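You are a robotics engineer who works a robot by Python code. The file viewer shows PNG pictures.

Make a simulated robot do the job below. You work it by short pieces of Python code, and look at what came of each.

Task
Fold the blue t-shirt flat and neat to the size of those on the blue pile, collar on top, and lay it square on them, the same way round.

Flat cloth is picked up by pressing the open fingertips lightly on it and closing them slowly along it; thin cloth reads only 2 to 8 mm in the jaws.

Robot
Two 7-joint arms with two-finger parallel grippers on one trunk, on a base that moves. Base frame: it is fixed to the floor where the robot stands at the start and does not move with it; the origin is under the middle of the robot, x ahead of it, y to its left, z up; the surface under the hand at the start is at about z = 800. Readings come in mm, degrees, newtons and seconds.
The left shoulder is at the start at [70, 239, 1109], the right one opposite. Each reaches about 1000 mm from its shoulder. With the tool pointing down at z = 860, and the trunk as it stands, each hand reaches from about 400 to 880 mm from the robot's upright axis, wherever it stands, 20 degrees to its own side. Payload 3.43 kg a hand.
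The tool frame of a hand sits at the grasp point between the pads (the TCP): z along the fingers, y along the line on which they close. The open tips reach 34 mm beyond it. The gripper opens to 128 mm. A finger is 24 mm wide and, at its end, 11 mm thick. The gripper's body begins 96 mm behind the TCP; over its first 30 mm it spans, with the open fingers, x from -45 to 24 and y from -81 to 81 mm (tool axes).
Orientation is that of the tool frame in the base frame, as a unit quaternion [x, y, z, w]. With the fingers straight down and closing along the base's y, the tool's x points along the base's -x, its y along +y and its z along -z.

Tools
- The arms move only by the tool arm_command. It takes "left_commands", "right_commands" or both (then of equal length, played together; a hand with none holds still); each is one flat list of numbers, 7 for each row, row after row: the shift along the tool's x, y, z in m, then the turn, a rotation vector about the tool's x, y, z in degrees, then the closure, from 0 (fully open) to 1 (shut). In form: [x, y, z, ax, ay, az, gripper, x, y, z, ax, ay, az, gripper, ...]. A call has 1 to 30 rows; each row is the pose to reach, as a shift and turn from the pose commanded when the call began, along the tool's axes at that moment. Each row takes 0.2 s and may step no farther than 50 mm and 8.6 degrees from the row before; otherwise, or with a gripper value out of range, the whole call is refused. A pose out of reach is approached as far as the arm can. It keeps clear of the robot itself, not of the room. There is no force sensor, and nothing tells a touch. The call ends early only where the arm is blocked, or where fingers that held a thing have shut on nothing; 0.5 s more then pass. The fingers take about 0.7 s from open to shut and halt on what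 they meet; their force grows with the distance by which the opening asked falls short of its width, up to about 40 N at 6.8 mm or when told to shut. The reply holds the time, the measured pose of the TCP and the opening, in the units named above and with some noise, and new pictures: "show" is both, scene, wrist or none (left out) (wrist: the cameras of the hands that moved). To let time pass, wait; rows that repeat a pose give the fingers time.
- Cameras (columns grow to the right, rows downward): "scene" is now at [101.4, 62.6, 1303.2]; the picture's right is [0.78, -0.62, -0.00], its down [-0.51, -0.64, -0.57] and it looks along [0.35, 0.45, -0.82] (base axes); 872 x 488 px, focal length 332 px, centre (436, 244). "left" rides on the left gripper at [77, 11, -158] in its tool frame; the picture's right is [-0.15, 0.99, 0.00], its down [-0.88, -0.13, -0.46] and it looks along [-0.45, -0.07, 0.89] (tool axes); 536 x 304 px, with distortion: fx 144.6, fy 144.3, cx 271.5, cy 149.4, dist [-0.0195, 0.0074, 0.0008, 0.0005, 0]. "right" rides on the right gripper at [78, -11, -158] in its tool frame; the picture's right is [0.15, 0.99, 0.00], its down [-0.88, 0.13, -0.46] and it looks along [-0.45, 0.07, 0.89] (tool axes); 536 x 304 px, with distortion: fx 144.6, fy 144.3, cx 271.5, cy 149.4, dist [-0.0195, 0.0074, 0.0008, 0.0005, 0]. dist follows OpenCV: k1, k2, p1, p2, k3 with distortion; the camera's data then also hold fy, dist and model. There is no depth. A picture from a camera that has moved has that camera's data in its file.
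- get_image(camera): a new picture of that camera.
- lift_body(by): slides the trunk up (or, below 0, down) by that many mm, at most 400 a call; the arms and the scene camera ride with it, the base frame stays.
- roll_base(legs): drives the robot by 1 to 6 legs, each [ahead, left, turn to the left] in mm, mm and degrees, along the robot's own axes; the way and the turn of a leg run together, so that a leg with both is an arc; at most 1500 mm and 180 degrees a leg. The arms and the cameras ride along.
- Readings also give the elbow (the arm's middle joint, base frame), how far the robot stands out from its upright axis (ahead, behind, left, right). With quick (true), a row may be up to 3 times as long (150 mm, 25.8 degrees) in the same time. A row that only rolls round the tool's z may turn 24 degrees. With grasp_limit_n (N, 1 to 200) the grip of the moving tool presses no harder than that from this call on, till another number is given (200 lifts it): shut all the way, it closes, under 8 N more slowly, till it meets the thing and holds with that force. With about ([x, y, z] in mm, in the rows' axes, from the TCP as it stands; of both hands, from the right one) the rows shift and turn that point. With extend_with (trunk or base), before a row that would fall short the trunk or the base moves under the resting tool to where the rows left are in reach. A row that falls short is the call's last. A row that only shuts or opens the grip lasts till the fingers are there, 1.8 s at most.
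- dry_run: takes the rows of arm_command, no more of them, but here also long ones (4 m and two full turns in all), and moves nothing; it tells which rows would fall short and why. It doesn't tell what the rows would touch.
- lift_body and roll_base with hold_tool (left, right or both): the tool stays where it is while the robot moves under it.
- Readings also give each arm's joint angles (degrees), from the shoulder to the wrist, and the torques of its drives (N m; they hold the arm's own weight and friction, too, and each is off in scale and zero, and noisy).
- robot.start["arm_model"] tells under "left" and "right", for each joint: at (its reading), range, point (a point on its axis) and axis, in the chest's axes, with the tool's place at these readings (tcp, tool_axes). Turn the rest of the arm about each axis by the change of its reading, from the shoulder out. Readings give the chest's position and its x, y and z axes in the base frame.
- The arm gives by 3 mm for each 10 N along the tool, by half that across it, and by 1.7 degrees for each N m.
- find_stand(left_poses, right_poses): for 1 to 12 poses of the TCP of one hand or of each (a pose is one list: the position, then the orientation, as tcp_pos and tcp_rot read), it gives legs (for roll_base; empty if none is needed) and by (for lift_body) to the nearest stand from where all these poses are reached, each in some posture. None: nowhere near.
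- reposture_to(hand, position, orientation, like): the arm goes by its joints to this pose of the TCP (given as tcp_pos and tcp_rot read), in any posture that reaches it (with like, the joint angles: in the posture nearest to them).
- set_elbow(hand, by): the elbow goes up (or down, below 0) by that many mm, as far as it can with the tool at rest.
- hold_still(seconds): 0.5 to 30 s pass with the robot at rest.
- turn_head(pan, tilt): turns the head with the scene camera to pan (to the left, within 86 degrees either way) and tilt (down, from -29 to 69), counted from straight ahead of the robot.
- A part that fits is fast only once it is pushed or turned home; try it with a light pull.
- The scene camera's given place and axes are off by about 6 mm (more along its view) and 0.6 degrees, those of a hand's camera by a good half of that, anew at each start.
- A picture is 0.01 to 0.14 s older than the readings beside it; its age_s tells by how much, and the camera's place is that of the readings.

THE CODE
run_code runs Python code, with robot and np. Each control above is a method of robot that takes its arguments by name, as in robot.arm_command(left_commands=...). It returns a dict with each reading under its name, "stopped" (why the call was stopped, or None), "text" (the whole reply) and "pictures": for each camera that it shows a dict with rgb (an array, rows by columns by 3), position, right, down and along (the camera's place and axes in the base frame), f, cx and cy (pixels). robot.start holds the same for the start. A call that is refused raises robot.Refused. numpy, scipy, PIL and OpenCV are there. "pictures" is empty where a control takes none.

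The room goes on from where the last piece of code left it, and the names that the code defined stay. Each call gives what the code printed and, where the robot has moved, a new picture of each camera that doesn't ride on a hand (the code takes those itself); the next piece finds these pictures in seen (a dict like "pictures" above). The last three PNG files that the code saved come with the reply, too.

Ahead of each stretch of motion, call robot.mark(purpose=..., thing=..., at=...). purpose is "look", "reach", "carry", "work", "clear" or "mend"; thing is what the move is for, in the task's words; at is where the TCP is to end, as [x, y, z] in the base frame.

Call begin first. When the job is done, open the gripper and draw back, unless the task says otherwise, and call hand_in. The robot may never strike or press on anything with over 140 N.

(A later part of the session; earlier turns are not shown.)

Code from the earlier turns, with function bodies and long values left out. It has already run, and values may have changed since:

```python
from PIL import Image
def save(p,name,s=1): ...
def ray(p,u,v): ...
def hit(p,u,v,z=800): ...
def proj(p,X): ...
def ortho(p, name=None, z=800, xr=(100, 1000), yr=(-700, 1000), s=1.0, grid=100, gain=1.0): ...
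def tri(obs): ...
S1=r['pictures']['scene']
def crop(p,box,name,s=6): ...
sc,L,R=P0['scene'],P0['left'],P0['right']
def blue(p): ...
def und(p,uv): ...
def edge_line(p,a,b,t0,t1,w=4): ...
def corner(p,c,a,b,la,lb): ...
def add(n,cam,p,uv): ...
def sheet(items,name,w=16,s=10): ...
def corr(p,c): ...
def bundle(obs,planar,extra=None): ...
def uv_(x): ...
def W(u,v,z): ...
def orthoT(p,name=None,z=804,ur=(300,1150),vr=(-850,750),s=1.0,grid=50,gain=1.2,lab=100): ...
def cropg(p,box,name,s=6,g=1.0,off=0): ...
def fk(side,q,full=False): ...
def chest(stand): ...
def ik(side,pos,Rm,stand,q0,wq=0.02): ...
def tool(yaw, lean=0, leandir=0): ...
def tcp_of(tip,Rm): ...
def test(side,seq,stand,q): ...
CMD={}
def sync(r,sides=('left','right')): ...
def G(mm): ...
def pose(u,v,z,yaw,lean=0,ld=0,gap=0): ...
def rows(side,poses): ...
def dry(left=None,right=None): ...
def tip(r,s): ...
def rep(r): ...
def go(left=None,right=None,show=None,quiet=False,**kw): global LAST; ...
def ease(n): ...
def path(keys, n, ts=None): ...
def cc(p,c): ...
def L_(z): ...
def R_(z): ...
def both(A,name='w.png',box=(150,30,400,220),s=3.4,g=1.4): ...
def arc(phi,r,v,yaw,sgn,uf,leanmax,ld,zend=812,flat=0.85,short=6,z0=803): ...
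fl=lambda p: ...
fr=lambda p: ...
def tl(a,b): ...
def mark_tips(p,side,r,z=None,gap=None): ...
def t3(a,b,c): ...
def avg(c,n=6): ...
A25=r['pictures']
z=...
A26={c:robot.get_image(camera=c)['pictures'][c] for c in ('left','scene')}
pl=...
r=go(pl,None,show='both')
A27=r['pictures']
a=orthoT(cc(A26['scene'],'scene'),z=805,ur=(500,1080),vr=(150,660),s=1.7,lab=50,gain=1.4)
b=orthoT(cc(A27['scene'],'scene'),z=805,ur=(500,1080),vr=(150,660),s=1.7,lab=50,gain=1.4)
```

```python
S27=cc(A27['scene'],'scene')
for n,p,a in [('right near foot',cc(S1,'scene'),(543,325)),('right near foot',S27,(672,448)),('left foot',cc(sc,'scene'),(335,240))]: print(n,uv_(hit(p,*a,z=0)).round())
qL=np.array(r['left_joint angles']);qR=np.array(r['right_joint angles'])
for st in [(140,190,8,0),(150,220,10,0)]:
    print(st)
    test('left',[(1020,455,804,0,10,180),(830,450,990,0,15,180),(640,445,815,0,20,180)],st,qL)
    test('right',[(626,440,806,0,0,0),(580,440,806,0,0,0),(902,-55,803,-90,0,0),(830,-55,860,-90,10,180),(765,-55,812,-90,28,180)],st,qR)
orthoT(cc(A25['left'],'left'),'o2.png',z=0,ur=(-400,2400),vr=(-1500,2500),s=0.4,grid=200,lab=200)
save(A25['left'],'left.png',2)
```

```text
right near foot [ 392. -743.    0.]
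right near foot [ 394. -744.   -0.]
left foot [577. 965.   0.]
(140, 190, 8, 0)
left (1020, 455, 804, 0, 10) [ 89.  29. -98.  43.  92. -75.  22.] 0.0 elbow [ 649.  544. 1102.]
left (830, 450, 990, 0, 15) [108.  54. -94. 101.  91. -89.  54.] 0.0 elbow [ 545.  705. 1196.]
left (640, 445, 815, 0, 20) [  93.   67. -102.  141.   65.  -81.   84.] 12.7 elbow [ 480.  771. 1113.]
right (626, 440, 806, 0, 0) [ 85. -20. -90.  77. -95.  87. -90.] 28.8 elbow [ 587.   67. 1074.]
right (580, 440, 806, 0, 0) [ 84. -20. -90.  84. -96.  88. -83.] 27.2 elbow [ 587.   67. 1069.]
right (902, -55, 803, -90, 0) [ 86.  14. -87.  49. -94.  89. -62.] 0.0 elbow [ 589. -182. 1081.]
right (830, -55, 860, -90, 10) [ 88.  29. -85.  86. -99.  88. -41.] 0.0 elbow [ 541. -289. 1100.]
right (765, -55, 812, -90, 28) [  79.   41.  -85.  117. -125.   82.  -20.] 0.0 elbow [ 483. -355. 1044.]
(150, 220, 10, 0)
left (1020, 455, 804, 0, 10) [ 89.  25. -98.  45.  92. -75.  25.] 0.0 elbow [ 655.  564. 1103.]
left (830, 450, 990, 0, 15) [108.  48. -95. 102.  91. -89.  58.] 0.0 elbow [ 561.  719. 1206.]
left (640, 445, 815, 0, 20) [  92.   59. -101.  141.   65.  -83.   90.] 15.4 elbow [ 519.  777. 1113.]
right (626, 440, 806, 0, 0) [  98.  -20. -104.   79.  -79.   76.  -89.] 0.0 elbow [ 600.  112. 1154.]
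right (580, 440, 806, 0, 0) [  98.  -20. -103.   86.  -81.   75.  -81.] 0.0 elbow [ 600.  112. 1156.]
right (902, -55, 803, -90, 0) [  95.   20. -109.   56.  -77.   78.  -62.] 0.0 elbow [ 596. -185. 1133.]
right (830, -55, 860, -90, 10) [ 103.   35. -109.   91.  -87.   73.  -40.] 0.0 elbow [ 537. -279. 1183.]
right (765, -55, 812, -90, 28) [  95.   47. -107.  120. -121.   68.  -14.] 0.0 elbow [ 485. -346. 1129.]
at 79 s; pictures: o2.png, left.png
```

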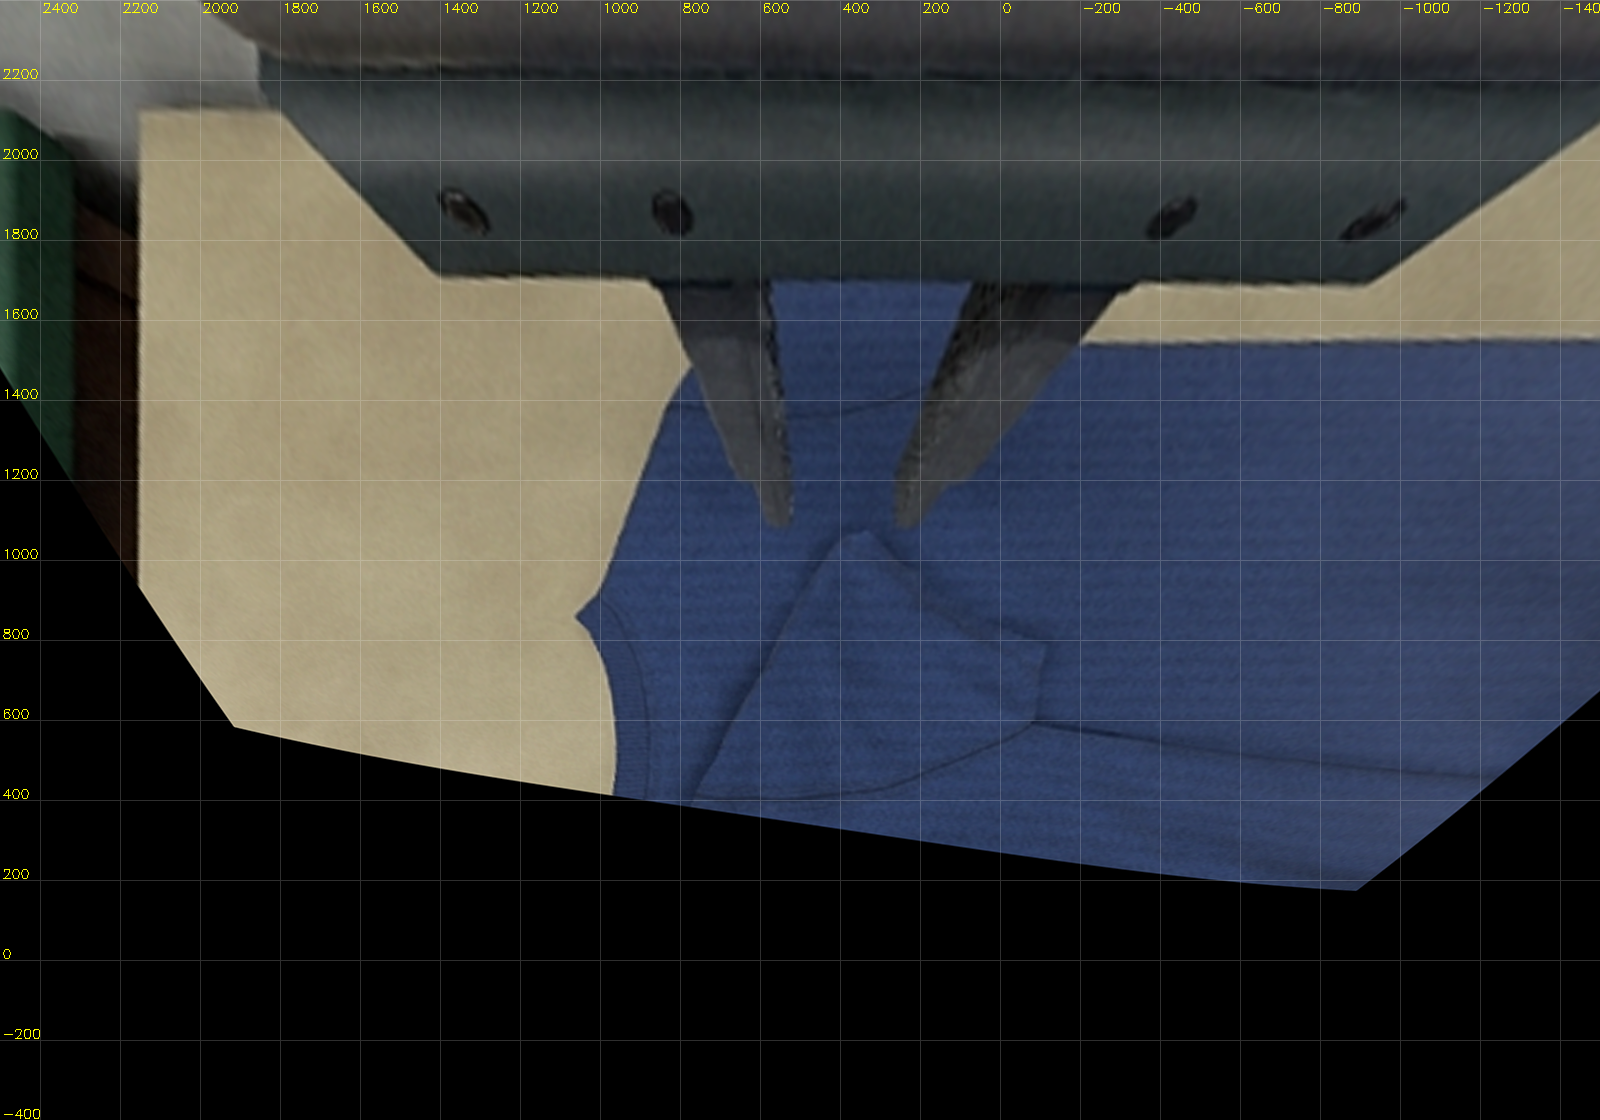

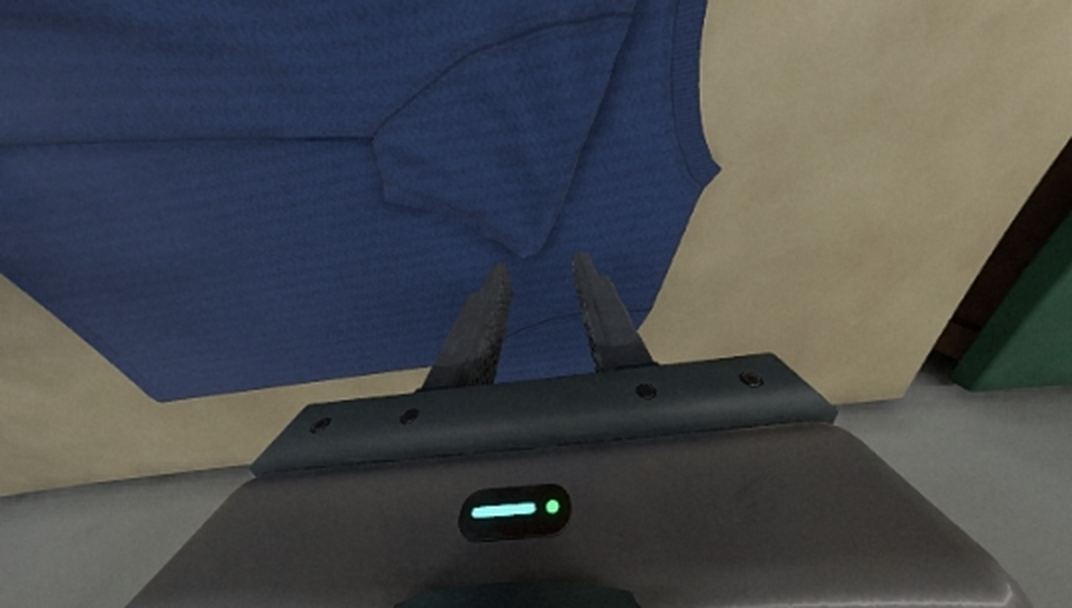

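```python
robot.mark(purpose='reach',thing='far sleeve of the blue t-shirt',at=list(pose(1020,455,804,0,12,180)[0]))
pl=path([CMD['left'],pose(632,439,835,0,1,180,95),pose(720,446,885,0,6,180,60),pose(830,452,895,0,12,180,34)],9)
r=go(pl,None,quiet=True)
r=robot.roll_base(legs=[[103,243,11.1]],hold_tool='left');LAST=r
print(r['text']);sync(r);rep(r)
S28=r['pictures']['scene']
```

```text
clock: 90.8
left_tcp_pos: [671.5, 654.2, 930.5]
left_tcp_rot: [-0.133, 0.986, 0.011, 0.103]
left_finger_gap: 34.3
left_joint angles: [104.2, 46.3, -101.8, 101.1, 89.0, -80.1, 58.7]
left_joint torques: [32.05, -3.16, 7.78, -1.6, -0.15, 0.33, -0.18]
left_elbow: [349.0, 842.0, 1179.0]
right_tcp_pos: [696.4, 530.0, 916.0]
right_tcp_rot: [0.525, 0.851, 0.006, -0.005]
right_finger_gap: 55.9
right_joint angles: [105.3, -10.2, -111.1, 57.6, -64.0, 78.0, -43.1]
right_joint torques: [21.98, 1.88, 7.61, -3.89, 0.56, 0.15, 0.19]
right_elbow: [570.0, 212.0, 1206.0]
trunk travel left (down, up): [-587.0, 353.0]
robot x, y, heading: [79.8, 251.3, 11.3]
stands out: [730.0, 300.0, 610.0, 310.0]
chest position: [82.6, 253.4, 1106.8]
chest axes: [[0.9807, 0.1957, -0.0046], [-0.1957, 0.9807, -0.0017], [0.0042, 0.0025, 1.0]]
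head pan, tilt: [29.9, 55.0]
left tip [827.3 453.6 897.2] err [0. 0. 0.] gap 34.3 q [ 104.   46. -102.  101.   89.  -80.   59.] tq [32.05, -3.16, 7.78, -1.6, -0.15, 0.33, -0.18] el [ 559.  720. 1179.]
right tip [811.6 328.  882. ] err [0. 0. 0.] gap 55.9 q [ 105.  -10. -111.   58.  -64.   78.  -43.] tq [21.98, 1.88, 7.61, -3.89, 0.56, 0.15, 0.19] el [ 606.   54. 1206.]
at 91 s; pictures: scene
```

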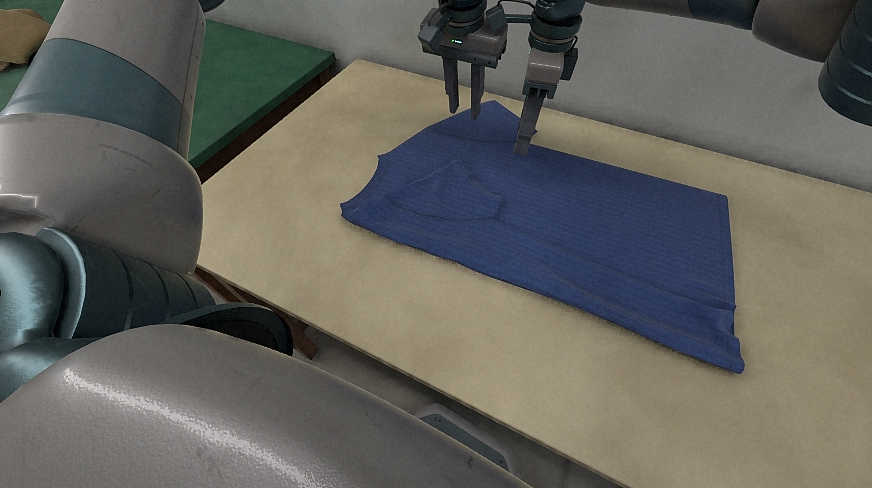

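```python
S28=cc(avg('scene',3),'scene')
orthoT(S28,'o1.png',z=804,ur=(480,1100),vr=(-150,700),s=1.8,lab=50,gain=1.4)
A28={c:robot.get_image(camera=c)['pictures'][c] for c in ('left','right')}
Image.fromarray(np.vstack([cropg(A28['left'],(0,0,536,304),None,2,1.4),cropg(A28['right'],(0,0,536,304),None,2,1.4)])).save('w.png')
cropg(S28,(390,0,620,170),'c1.png',5,1.5)
```

```text
at 91 s; pictures: o1.png, w.png, c1.png
```

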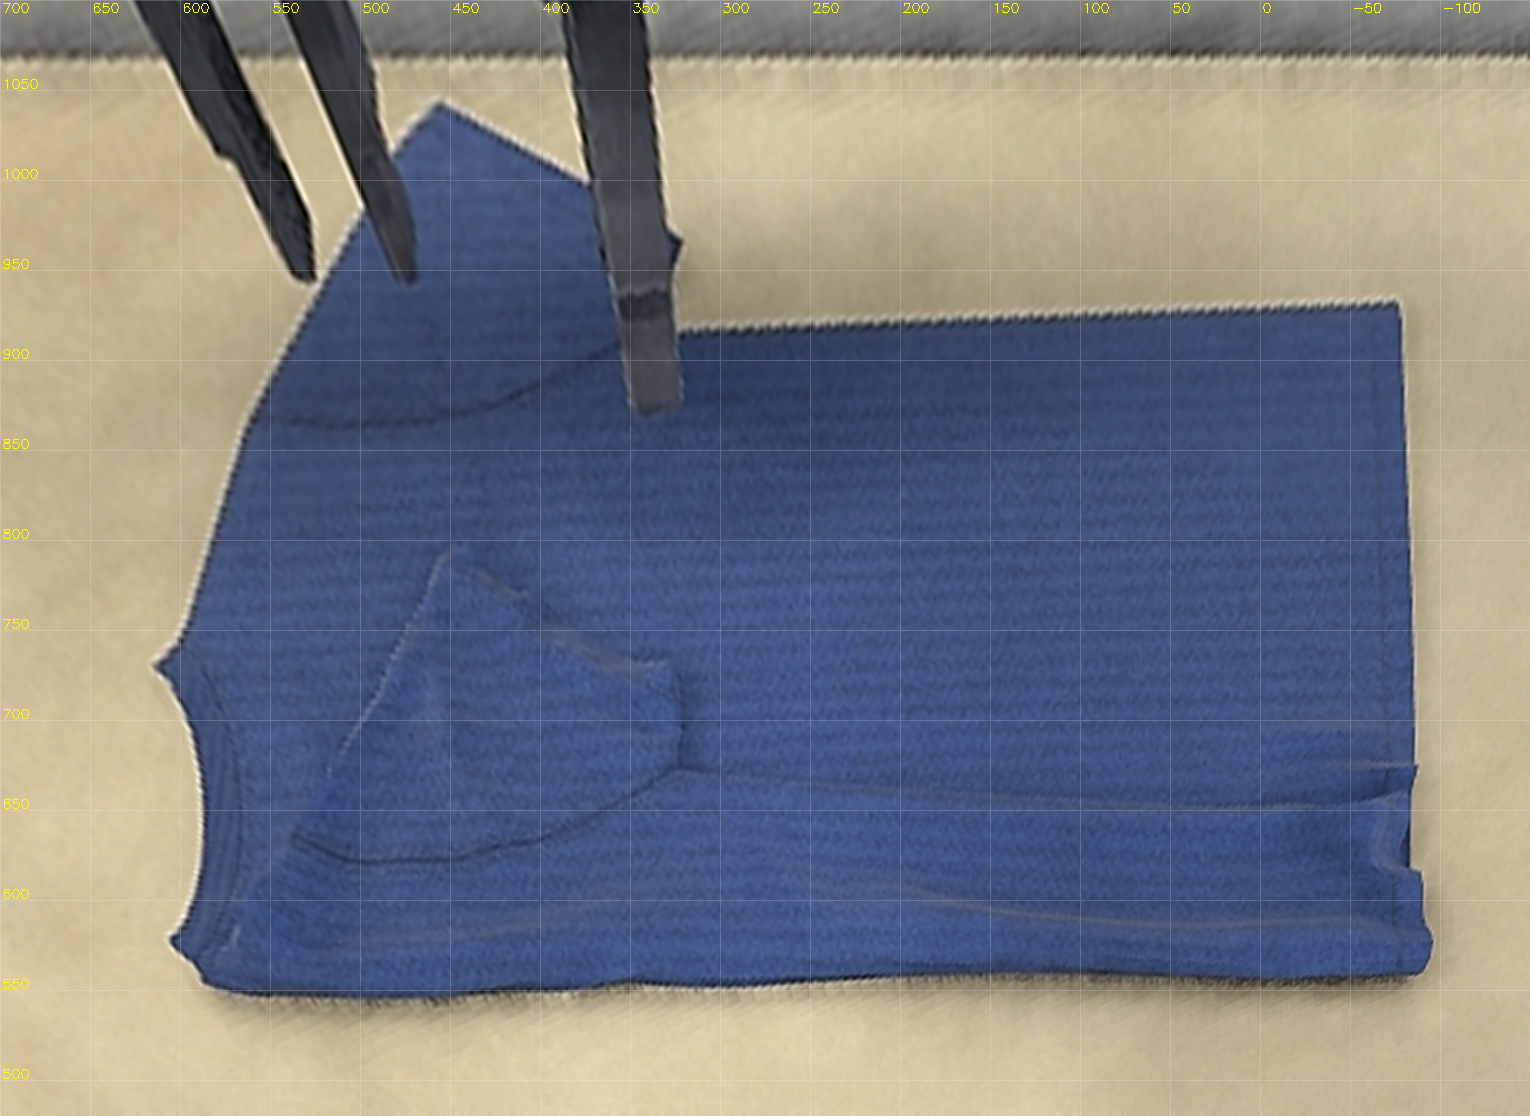

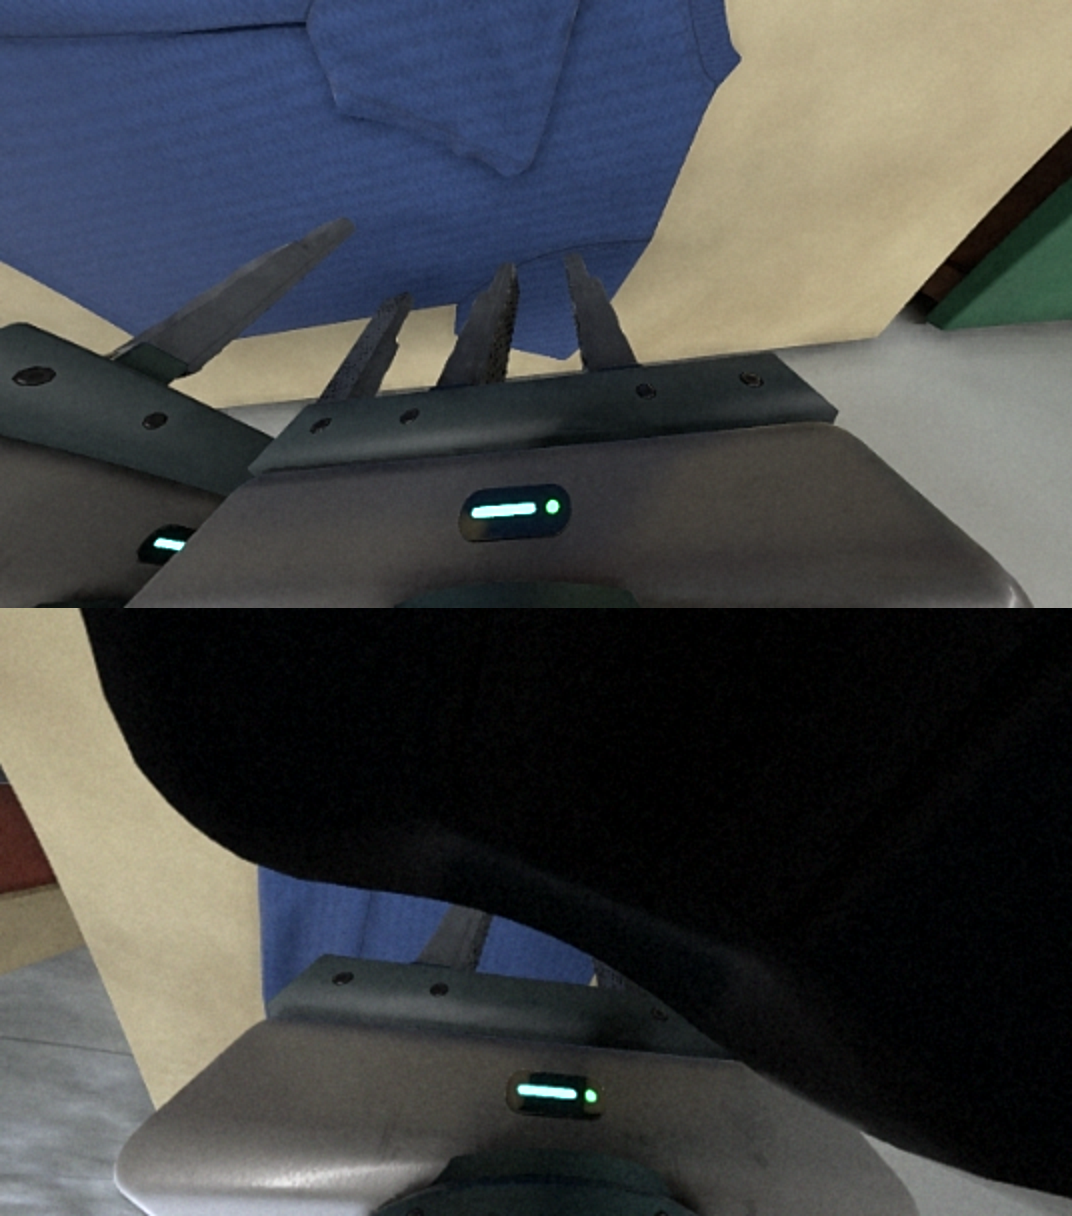

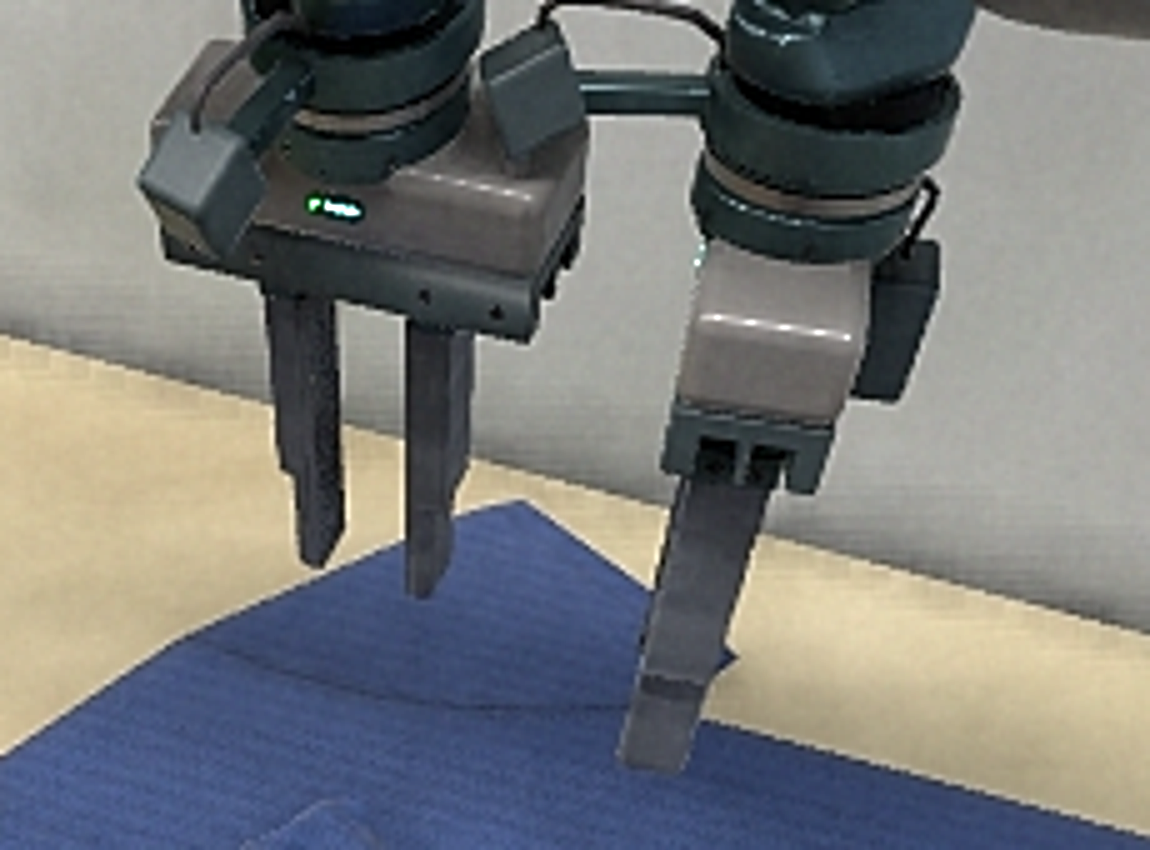

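```python
kr=[CMD['right'],pose(820,240,888,-88,0,0,50),pose(870,50,875,-88,0,0,40),pose(906,-54,828,-88,0,0,33)]
kl=[CMD['left'],pose(950,453,880,0,11,180,32),pose(1021,452,830,2,9,180,31)]
pr=path(kr,14);pl=[CMD['left']]*3+path(kl,11)
dry(left=pl,right=pr)
robot.mark(purpose='reach',thing='far sleeve tip and far hem corner of the blue t-shirt',at=list(pose(1021,452,804,2,9,180)[0]))
r=go(pl,pr,show='both');A29=r['pictures']
a=orthoT(cc(A29['left'],'left'),z=804,ur=(900,1100),vr=(350,550),s=4,grid=20,lab=20,gain=1.4);b=orthoT(cc(A29['right'],'right'),z=804,ur=(800,1000),vr=(-140,60),s=4,grid=20,lab=20,gain=1.4)
Image.fromarray(np.hstack([a,b])).save('o1.png')
Image.fromarray(np.vstack([cropg(A29['left'],(0,0,536,304),None,2,1.4),cropg(A29['right'],(0,0,536,304),None,2,1.4)])).save('w.png')
```

```text
every row is in reach
left tip [1021.8  451.5  829.6] err [ 0.7 -0.5 -0.4] gap 31.3 q [ 92.  20. -98.  38.  94. -78.  24.] tq [40.37, 0.88, 4.14, -2.12, -0.1, 0.24, -0.22] el [ 648.  545. 1116.]
right tip [906.8 -53.3 828. ] err [0.7 0.8 0. ] gap 33.8 q [ 100.   21. -117.   56.  -69.   76.  -65.] tq [25.12, 0.04, 9.28, -4.1, 0.51, -0.02, 0.26] el [ 592. -175. 1168.]
at 95 s; pictures: scene, o1.png, w.png
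```

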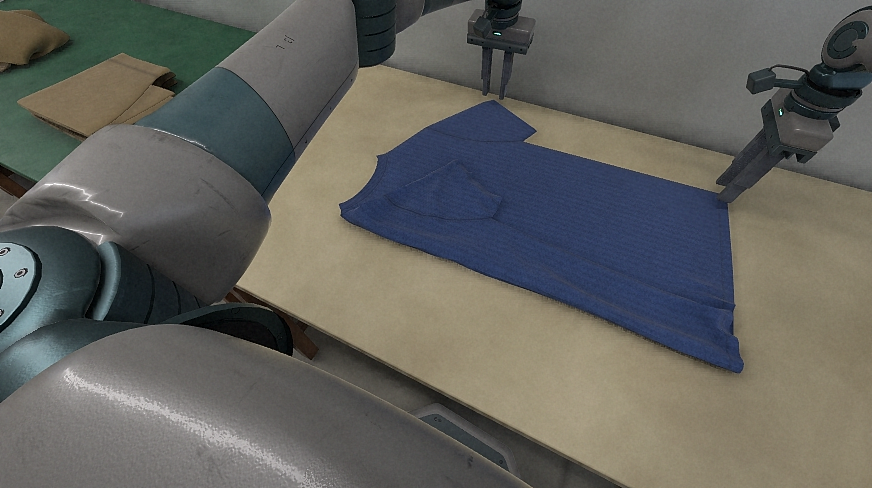

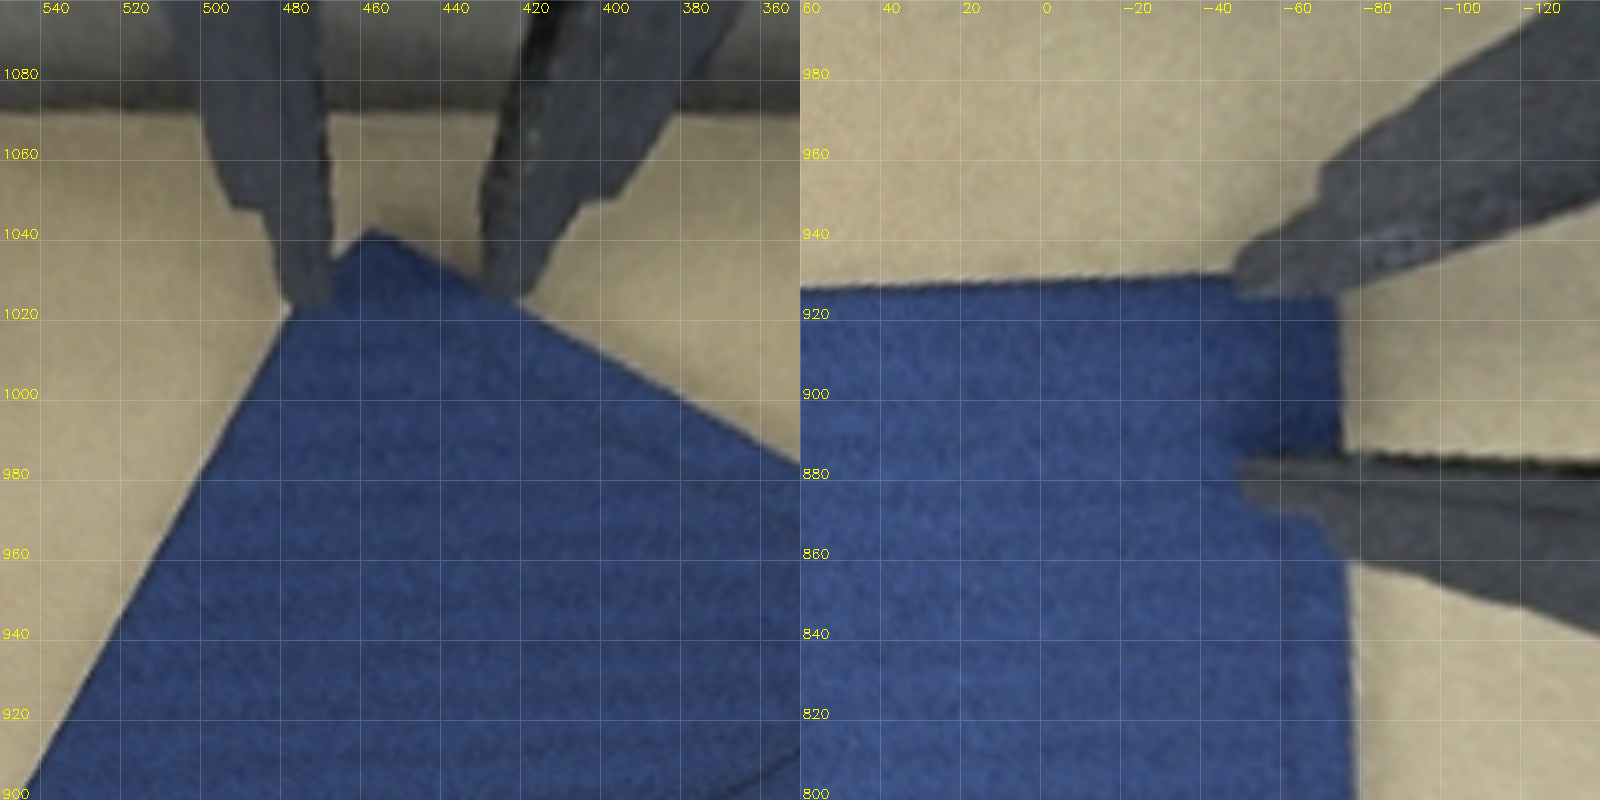

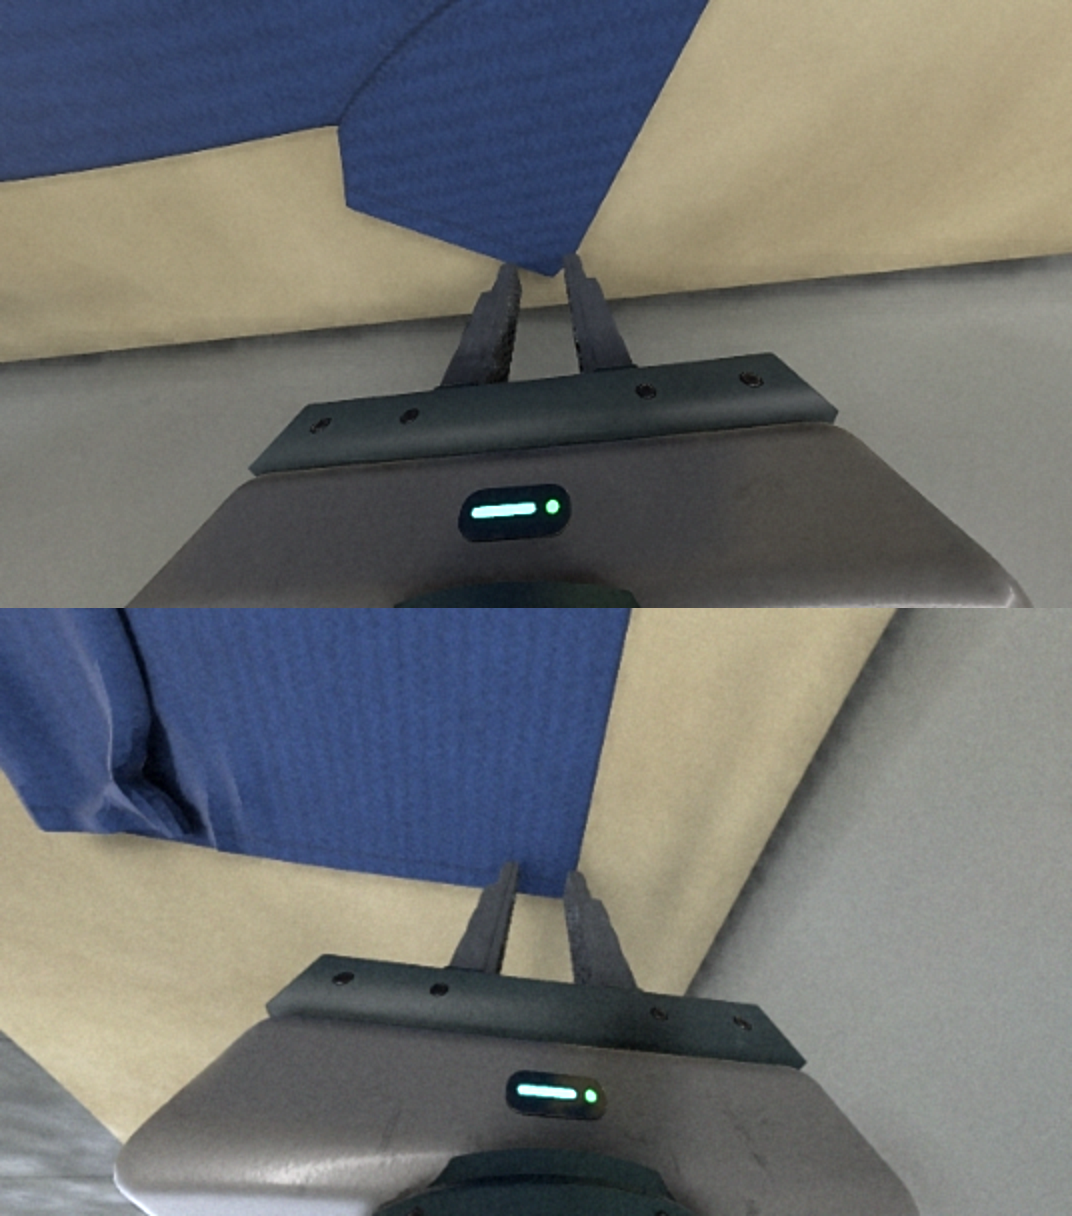

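```python
def L_(z,g=31): return pose(1019,450,z,2,9,180,g)
def R_(z): return pose(905.5,-55,z,-88,0,0,33)
r=go([L_(816),L_(808),L_(804.5)],[R_(814),R_(806),R_(803)])
r=go([L_(802.5)],[R_(801)])
```

```text
left tip [1019.5  450.3  804.3] err [ 0.4  0.4 -0.2] gap 31.3 q [ 90.  21. -98.  39.  92. -76.  25.] tq [39.4, 0.61, 4.09, -2.08, -0.06, 0.26, -0.16] el [ 647.  548. 1102.]
right tip [906.5 -54.3 803.3] err [1.  0.8 0.3] gap 30.8 q [  98.   20. -117.   56.  -70.   75.  -65.] tq [26.29, -0.27, 9.61, -3.15, 0.46, -0.1, 0.08] el [ 594. -174. 1153.]
left tip [1019.3  450.3  803.7] err [0.1 0.4 1.1] gap 31.3 q [ 90.  21. -98.  39.  92. -76.  25.] tq [36.9, 0.8, 3.53, -1.9, 0.0, 0.1, -0.19] el [ 647.  548. 1101.]
right tip [906.4 -54.2 802.7] err [0.8 0.7 1.7] gap 30.8 q [  98.   21. -117.   56.  -70.   75.  -65.] tq [23.7, -0.05, 9.78, -3.34, 0.65, -0.15, 0.08] el [ 594. -175. 1152.]
at 98 s; pictures: scene
```

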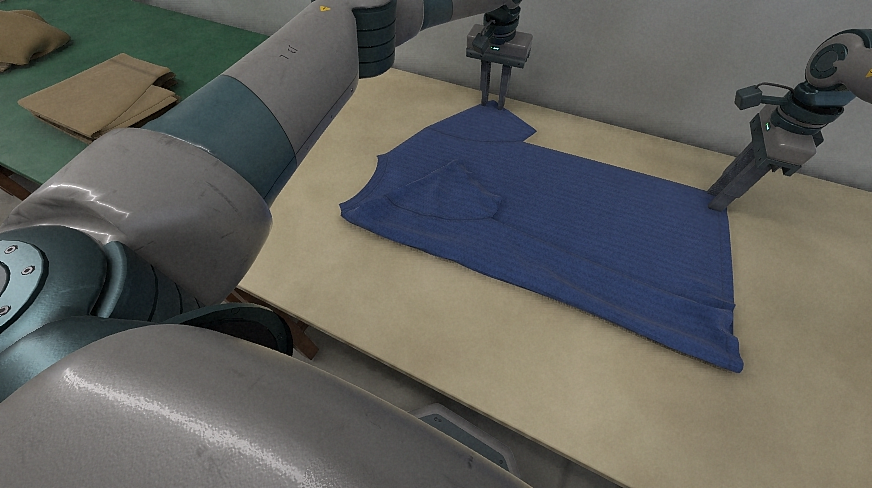

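```python
robot.mark(purpose='work',thing='pinch far sleeve tip and far hem corner of the blue t-shirt',at=list(L_(802.5)[0]))
gs=[26,21,16,11,0,0]
pl=[L_(802.3,g) for g in gs]
pr=[pose(905.5-(31-max(g,4))/2,-55,801,-88,0,0,g) for g in gs]
r=go(pl,pr,show='both');A30=r['pictures']
both(A30)
```

```text
left tip [1019.4  450.2  803.6] err [0.4 0.4 1.3] gap 3.2 q [ 90.  20. -98.  38.  93. -76.  24.] tq [37.29, 1.13, 3.81, -2.42, -0.23, 0.2, -0.17] el [ 648.  545. 1101.]
right tip [892.8 -54.2 802.7] err [0.9 0.9 1.7] gap 4.1 q [  99.   22. -117.   61.  -70.   74.  -63.] tq [23.46, -0.2, 9.22, -3.13, 0.56, 0.31, 0.02] el [ 588. -188. 1158.]
at 100 s; pictures: scene, w.png
```

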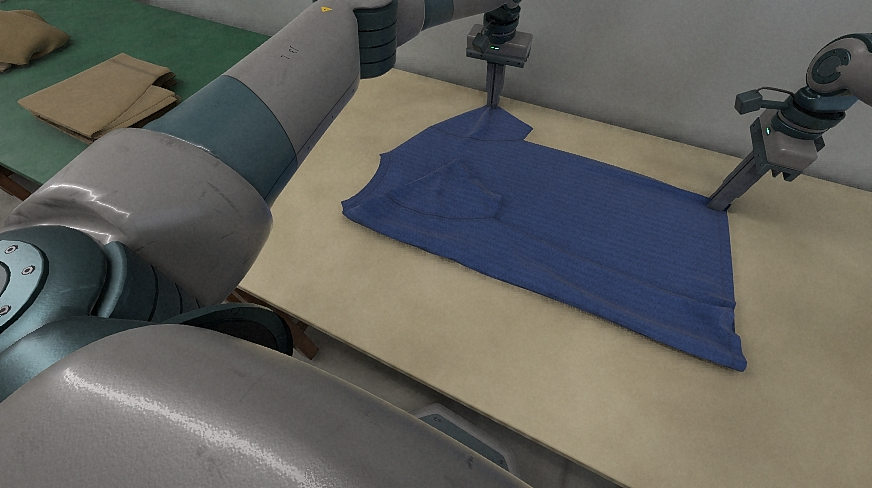

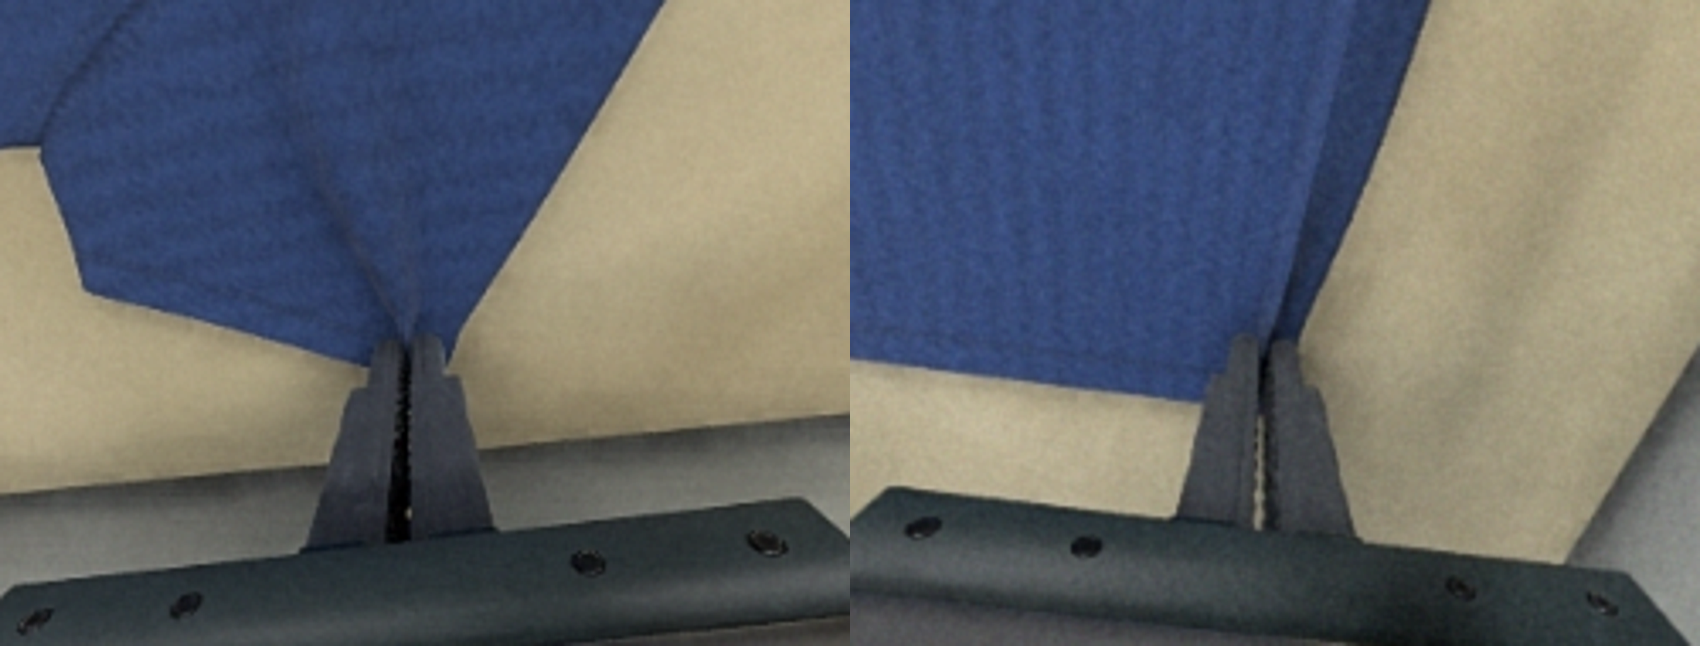

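```python
kl=[CMD['left'],pose(968,450,882,2,8,180),pose(897,450,948,2,7,180),pose(828,450,974,1,8,180),pose(760,449,915,0,11,180),pose(700,448,857,0,14,180)]
kr=[CMD['right'],pose(878,-55,828,-88,2,180),pose(858,-56,846,-88,6,180),pose(838,-56,853,-88,11,180),pose(817,-57,838,-89,17,180),pose(799,-57,823,-89,22,180)]
ts=[0,.21,.42,.58,.79,1]
pl=path(kl,17,ts);pr=path(kr,17,ts)
dry(left=pl+[pose(660,448,820,0,15,180)],right=pr+[pose(786,-57,813,-89,25,180)])
robot.mark(purpose='work',thing='fold the far side of the blue t-shirt inward',at=list(pose(662,448,820,0,15,180)[0]))
r=go(pl,pr,show='both');A31=r['pictures']
orthoT(cc(A31['scene'],'scene'),'o1.png',z=806,ur=(480,950),vr=(-150,700),s=1.8,lab=50,gain=1.4)
Image.fromarray(np.vstack([cropg(A31['left'],(0,0,536,220),None,2.4,1.5),cropg(A31['right'],(0,0,536,220),None,2.4,1.5)])).save('w.png')
```

```text
every row is in reach
left tip [700.3 448.4 856. ] err [ 0.4  0.4 -1. ] gap 3.2 q [ 103.   54. -104.  128.   80.  -80.   78.] tq [24.23, -2.16, 6.52, -1.47, -0.25, 0.13, -0.15] el [ 520.  765. 1162.]
right tip [799.7 -56.2 823. ] err [0.8 0.7 0.1] gap 3.8 q [ 109.   41. -123.  109. -104.   57.  -22.] tq [19.68, -4.44, 10.64, -0.25, 0.14, -0.17, 0.05] el [ 503. -305. 1203.]
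Traceback (most recent call last):
  File "code55", line 10, in <module>
    Image.fromarray(np.vstack([cropg(A31['left'],(0,0,536,220),None,2.4,1.5),cropg(A31['right'],(0,0,536,220),None,2.4,1.5)])).save('w.png')
                               ~~~~~^^^^^^^^^^^^^^^^^^^^^^^^^^^^^^^^^^^^^^^^
  File "code7", line 3, in cropg
    im=Image.fromarray(p['rgb']).crop(box);im=im.resize((im.width*s,im.height*s),Image.BICUBIC)
                                              ~~~~~~~~~^^^^^^^^^^^^^^^^^^^^^^^^^^^^^^^^^^^^^^^^
TypeError: 'float' object cannot be interpreted as an integer
at 105 s; pictures: scene, o1.png
```

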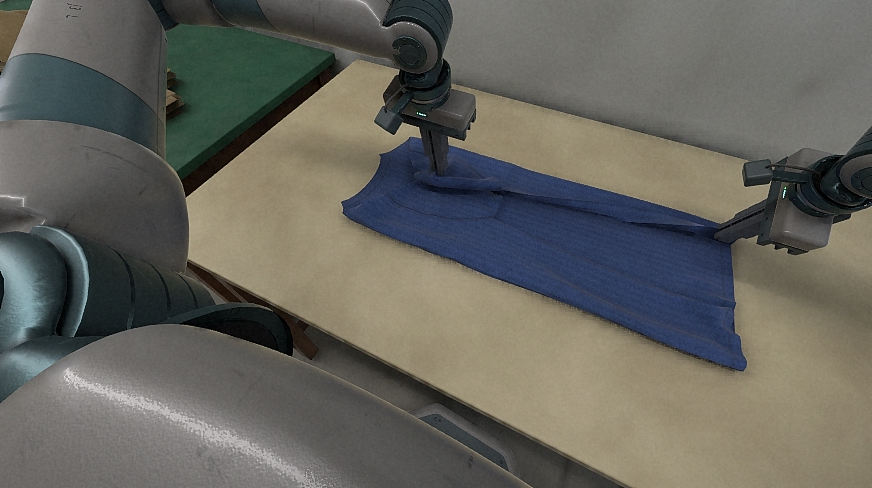

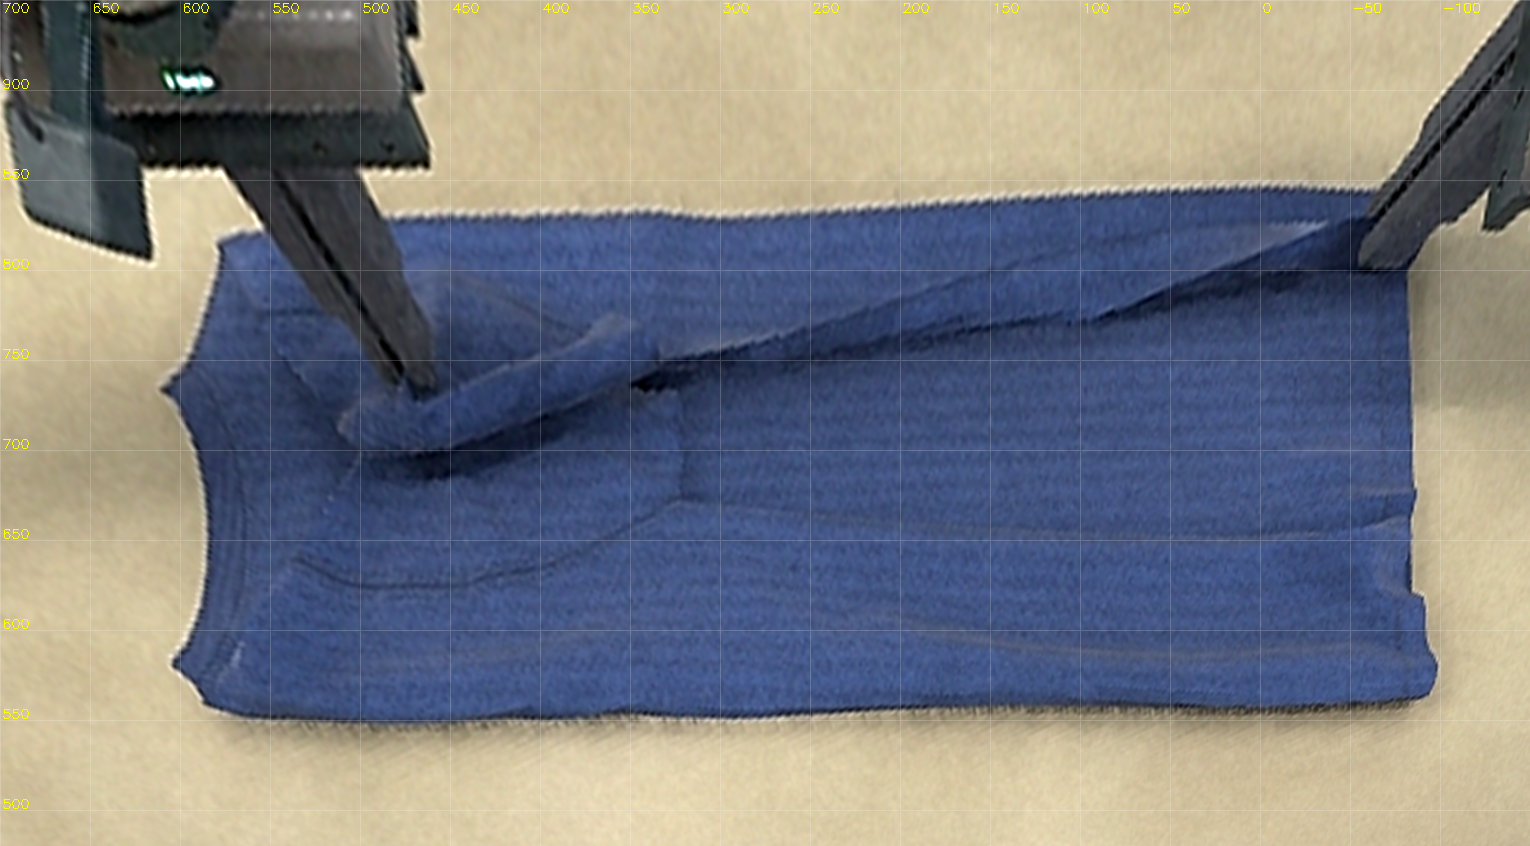

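```python
pl=[pose(686,448,845,0,20,180),pose(672,448,833,0,26,180),pose(660,448,825,0,31,180),pose(654,448,822,0,34,180)]
pr=[pose(793,-57,818,-89,24,180),pose(788,-57,815,-89,25,180),pose(785,-57,813,-89,25,180),pose(783,-57,813,-89,25,180)]
dry(left=pl,right=pr)
r=go(pl,pr,show='both');A32=r['pictures']
orthoT(cc(A32['scene'],'scene'),'o1.png',z=806,ur=(480,950),vr=(-150,700),s=1.8,lab=50,gain=1.4)
Image.fromarray(np.vstack([cropg(A32['left'],(70,20,470,200),None,3,1.6),cropg(A32['right'],(70,0,470,180),None,3,1.6)])).save('w.png')
```

```text
left hand would fall short: row 3, 4 (row 3: joint 4 at its end (1 is at the shoulder); short by 9.0 mm and 3.0 degrees; the last pose is in reach with the trunk moved by 100.0 mm; with extend_with the robot looks for a place from which the rows are in reach)
left tip [666.7 448.1 827.4] err [15.6  0.1  7.2] gap 3.2 q [  97.   57. -107.  144.   54.  -82.   96.] tq [21.89, -0.53, 5.46, -0.03, -0.46, 0.1, -0.19] el [ 509.  779. 1128.]
right tip [785.5 -56.1 813.3] err [2.6 1.  0.4] gap 3.8 q [ 108.   43. -123.  114. -112.   57.  -15.] tq [17.78, -2.02, 11.03, 0.05, 0.1, -0.11, 0.23] el [ 498. -314. 1195.]
at 110 s; pictures: scene, o1.png, w.png
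```

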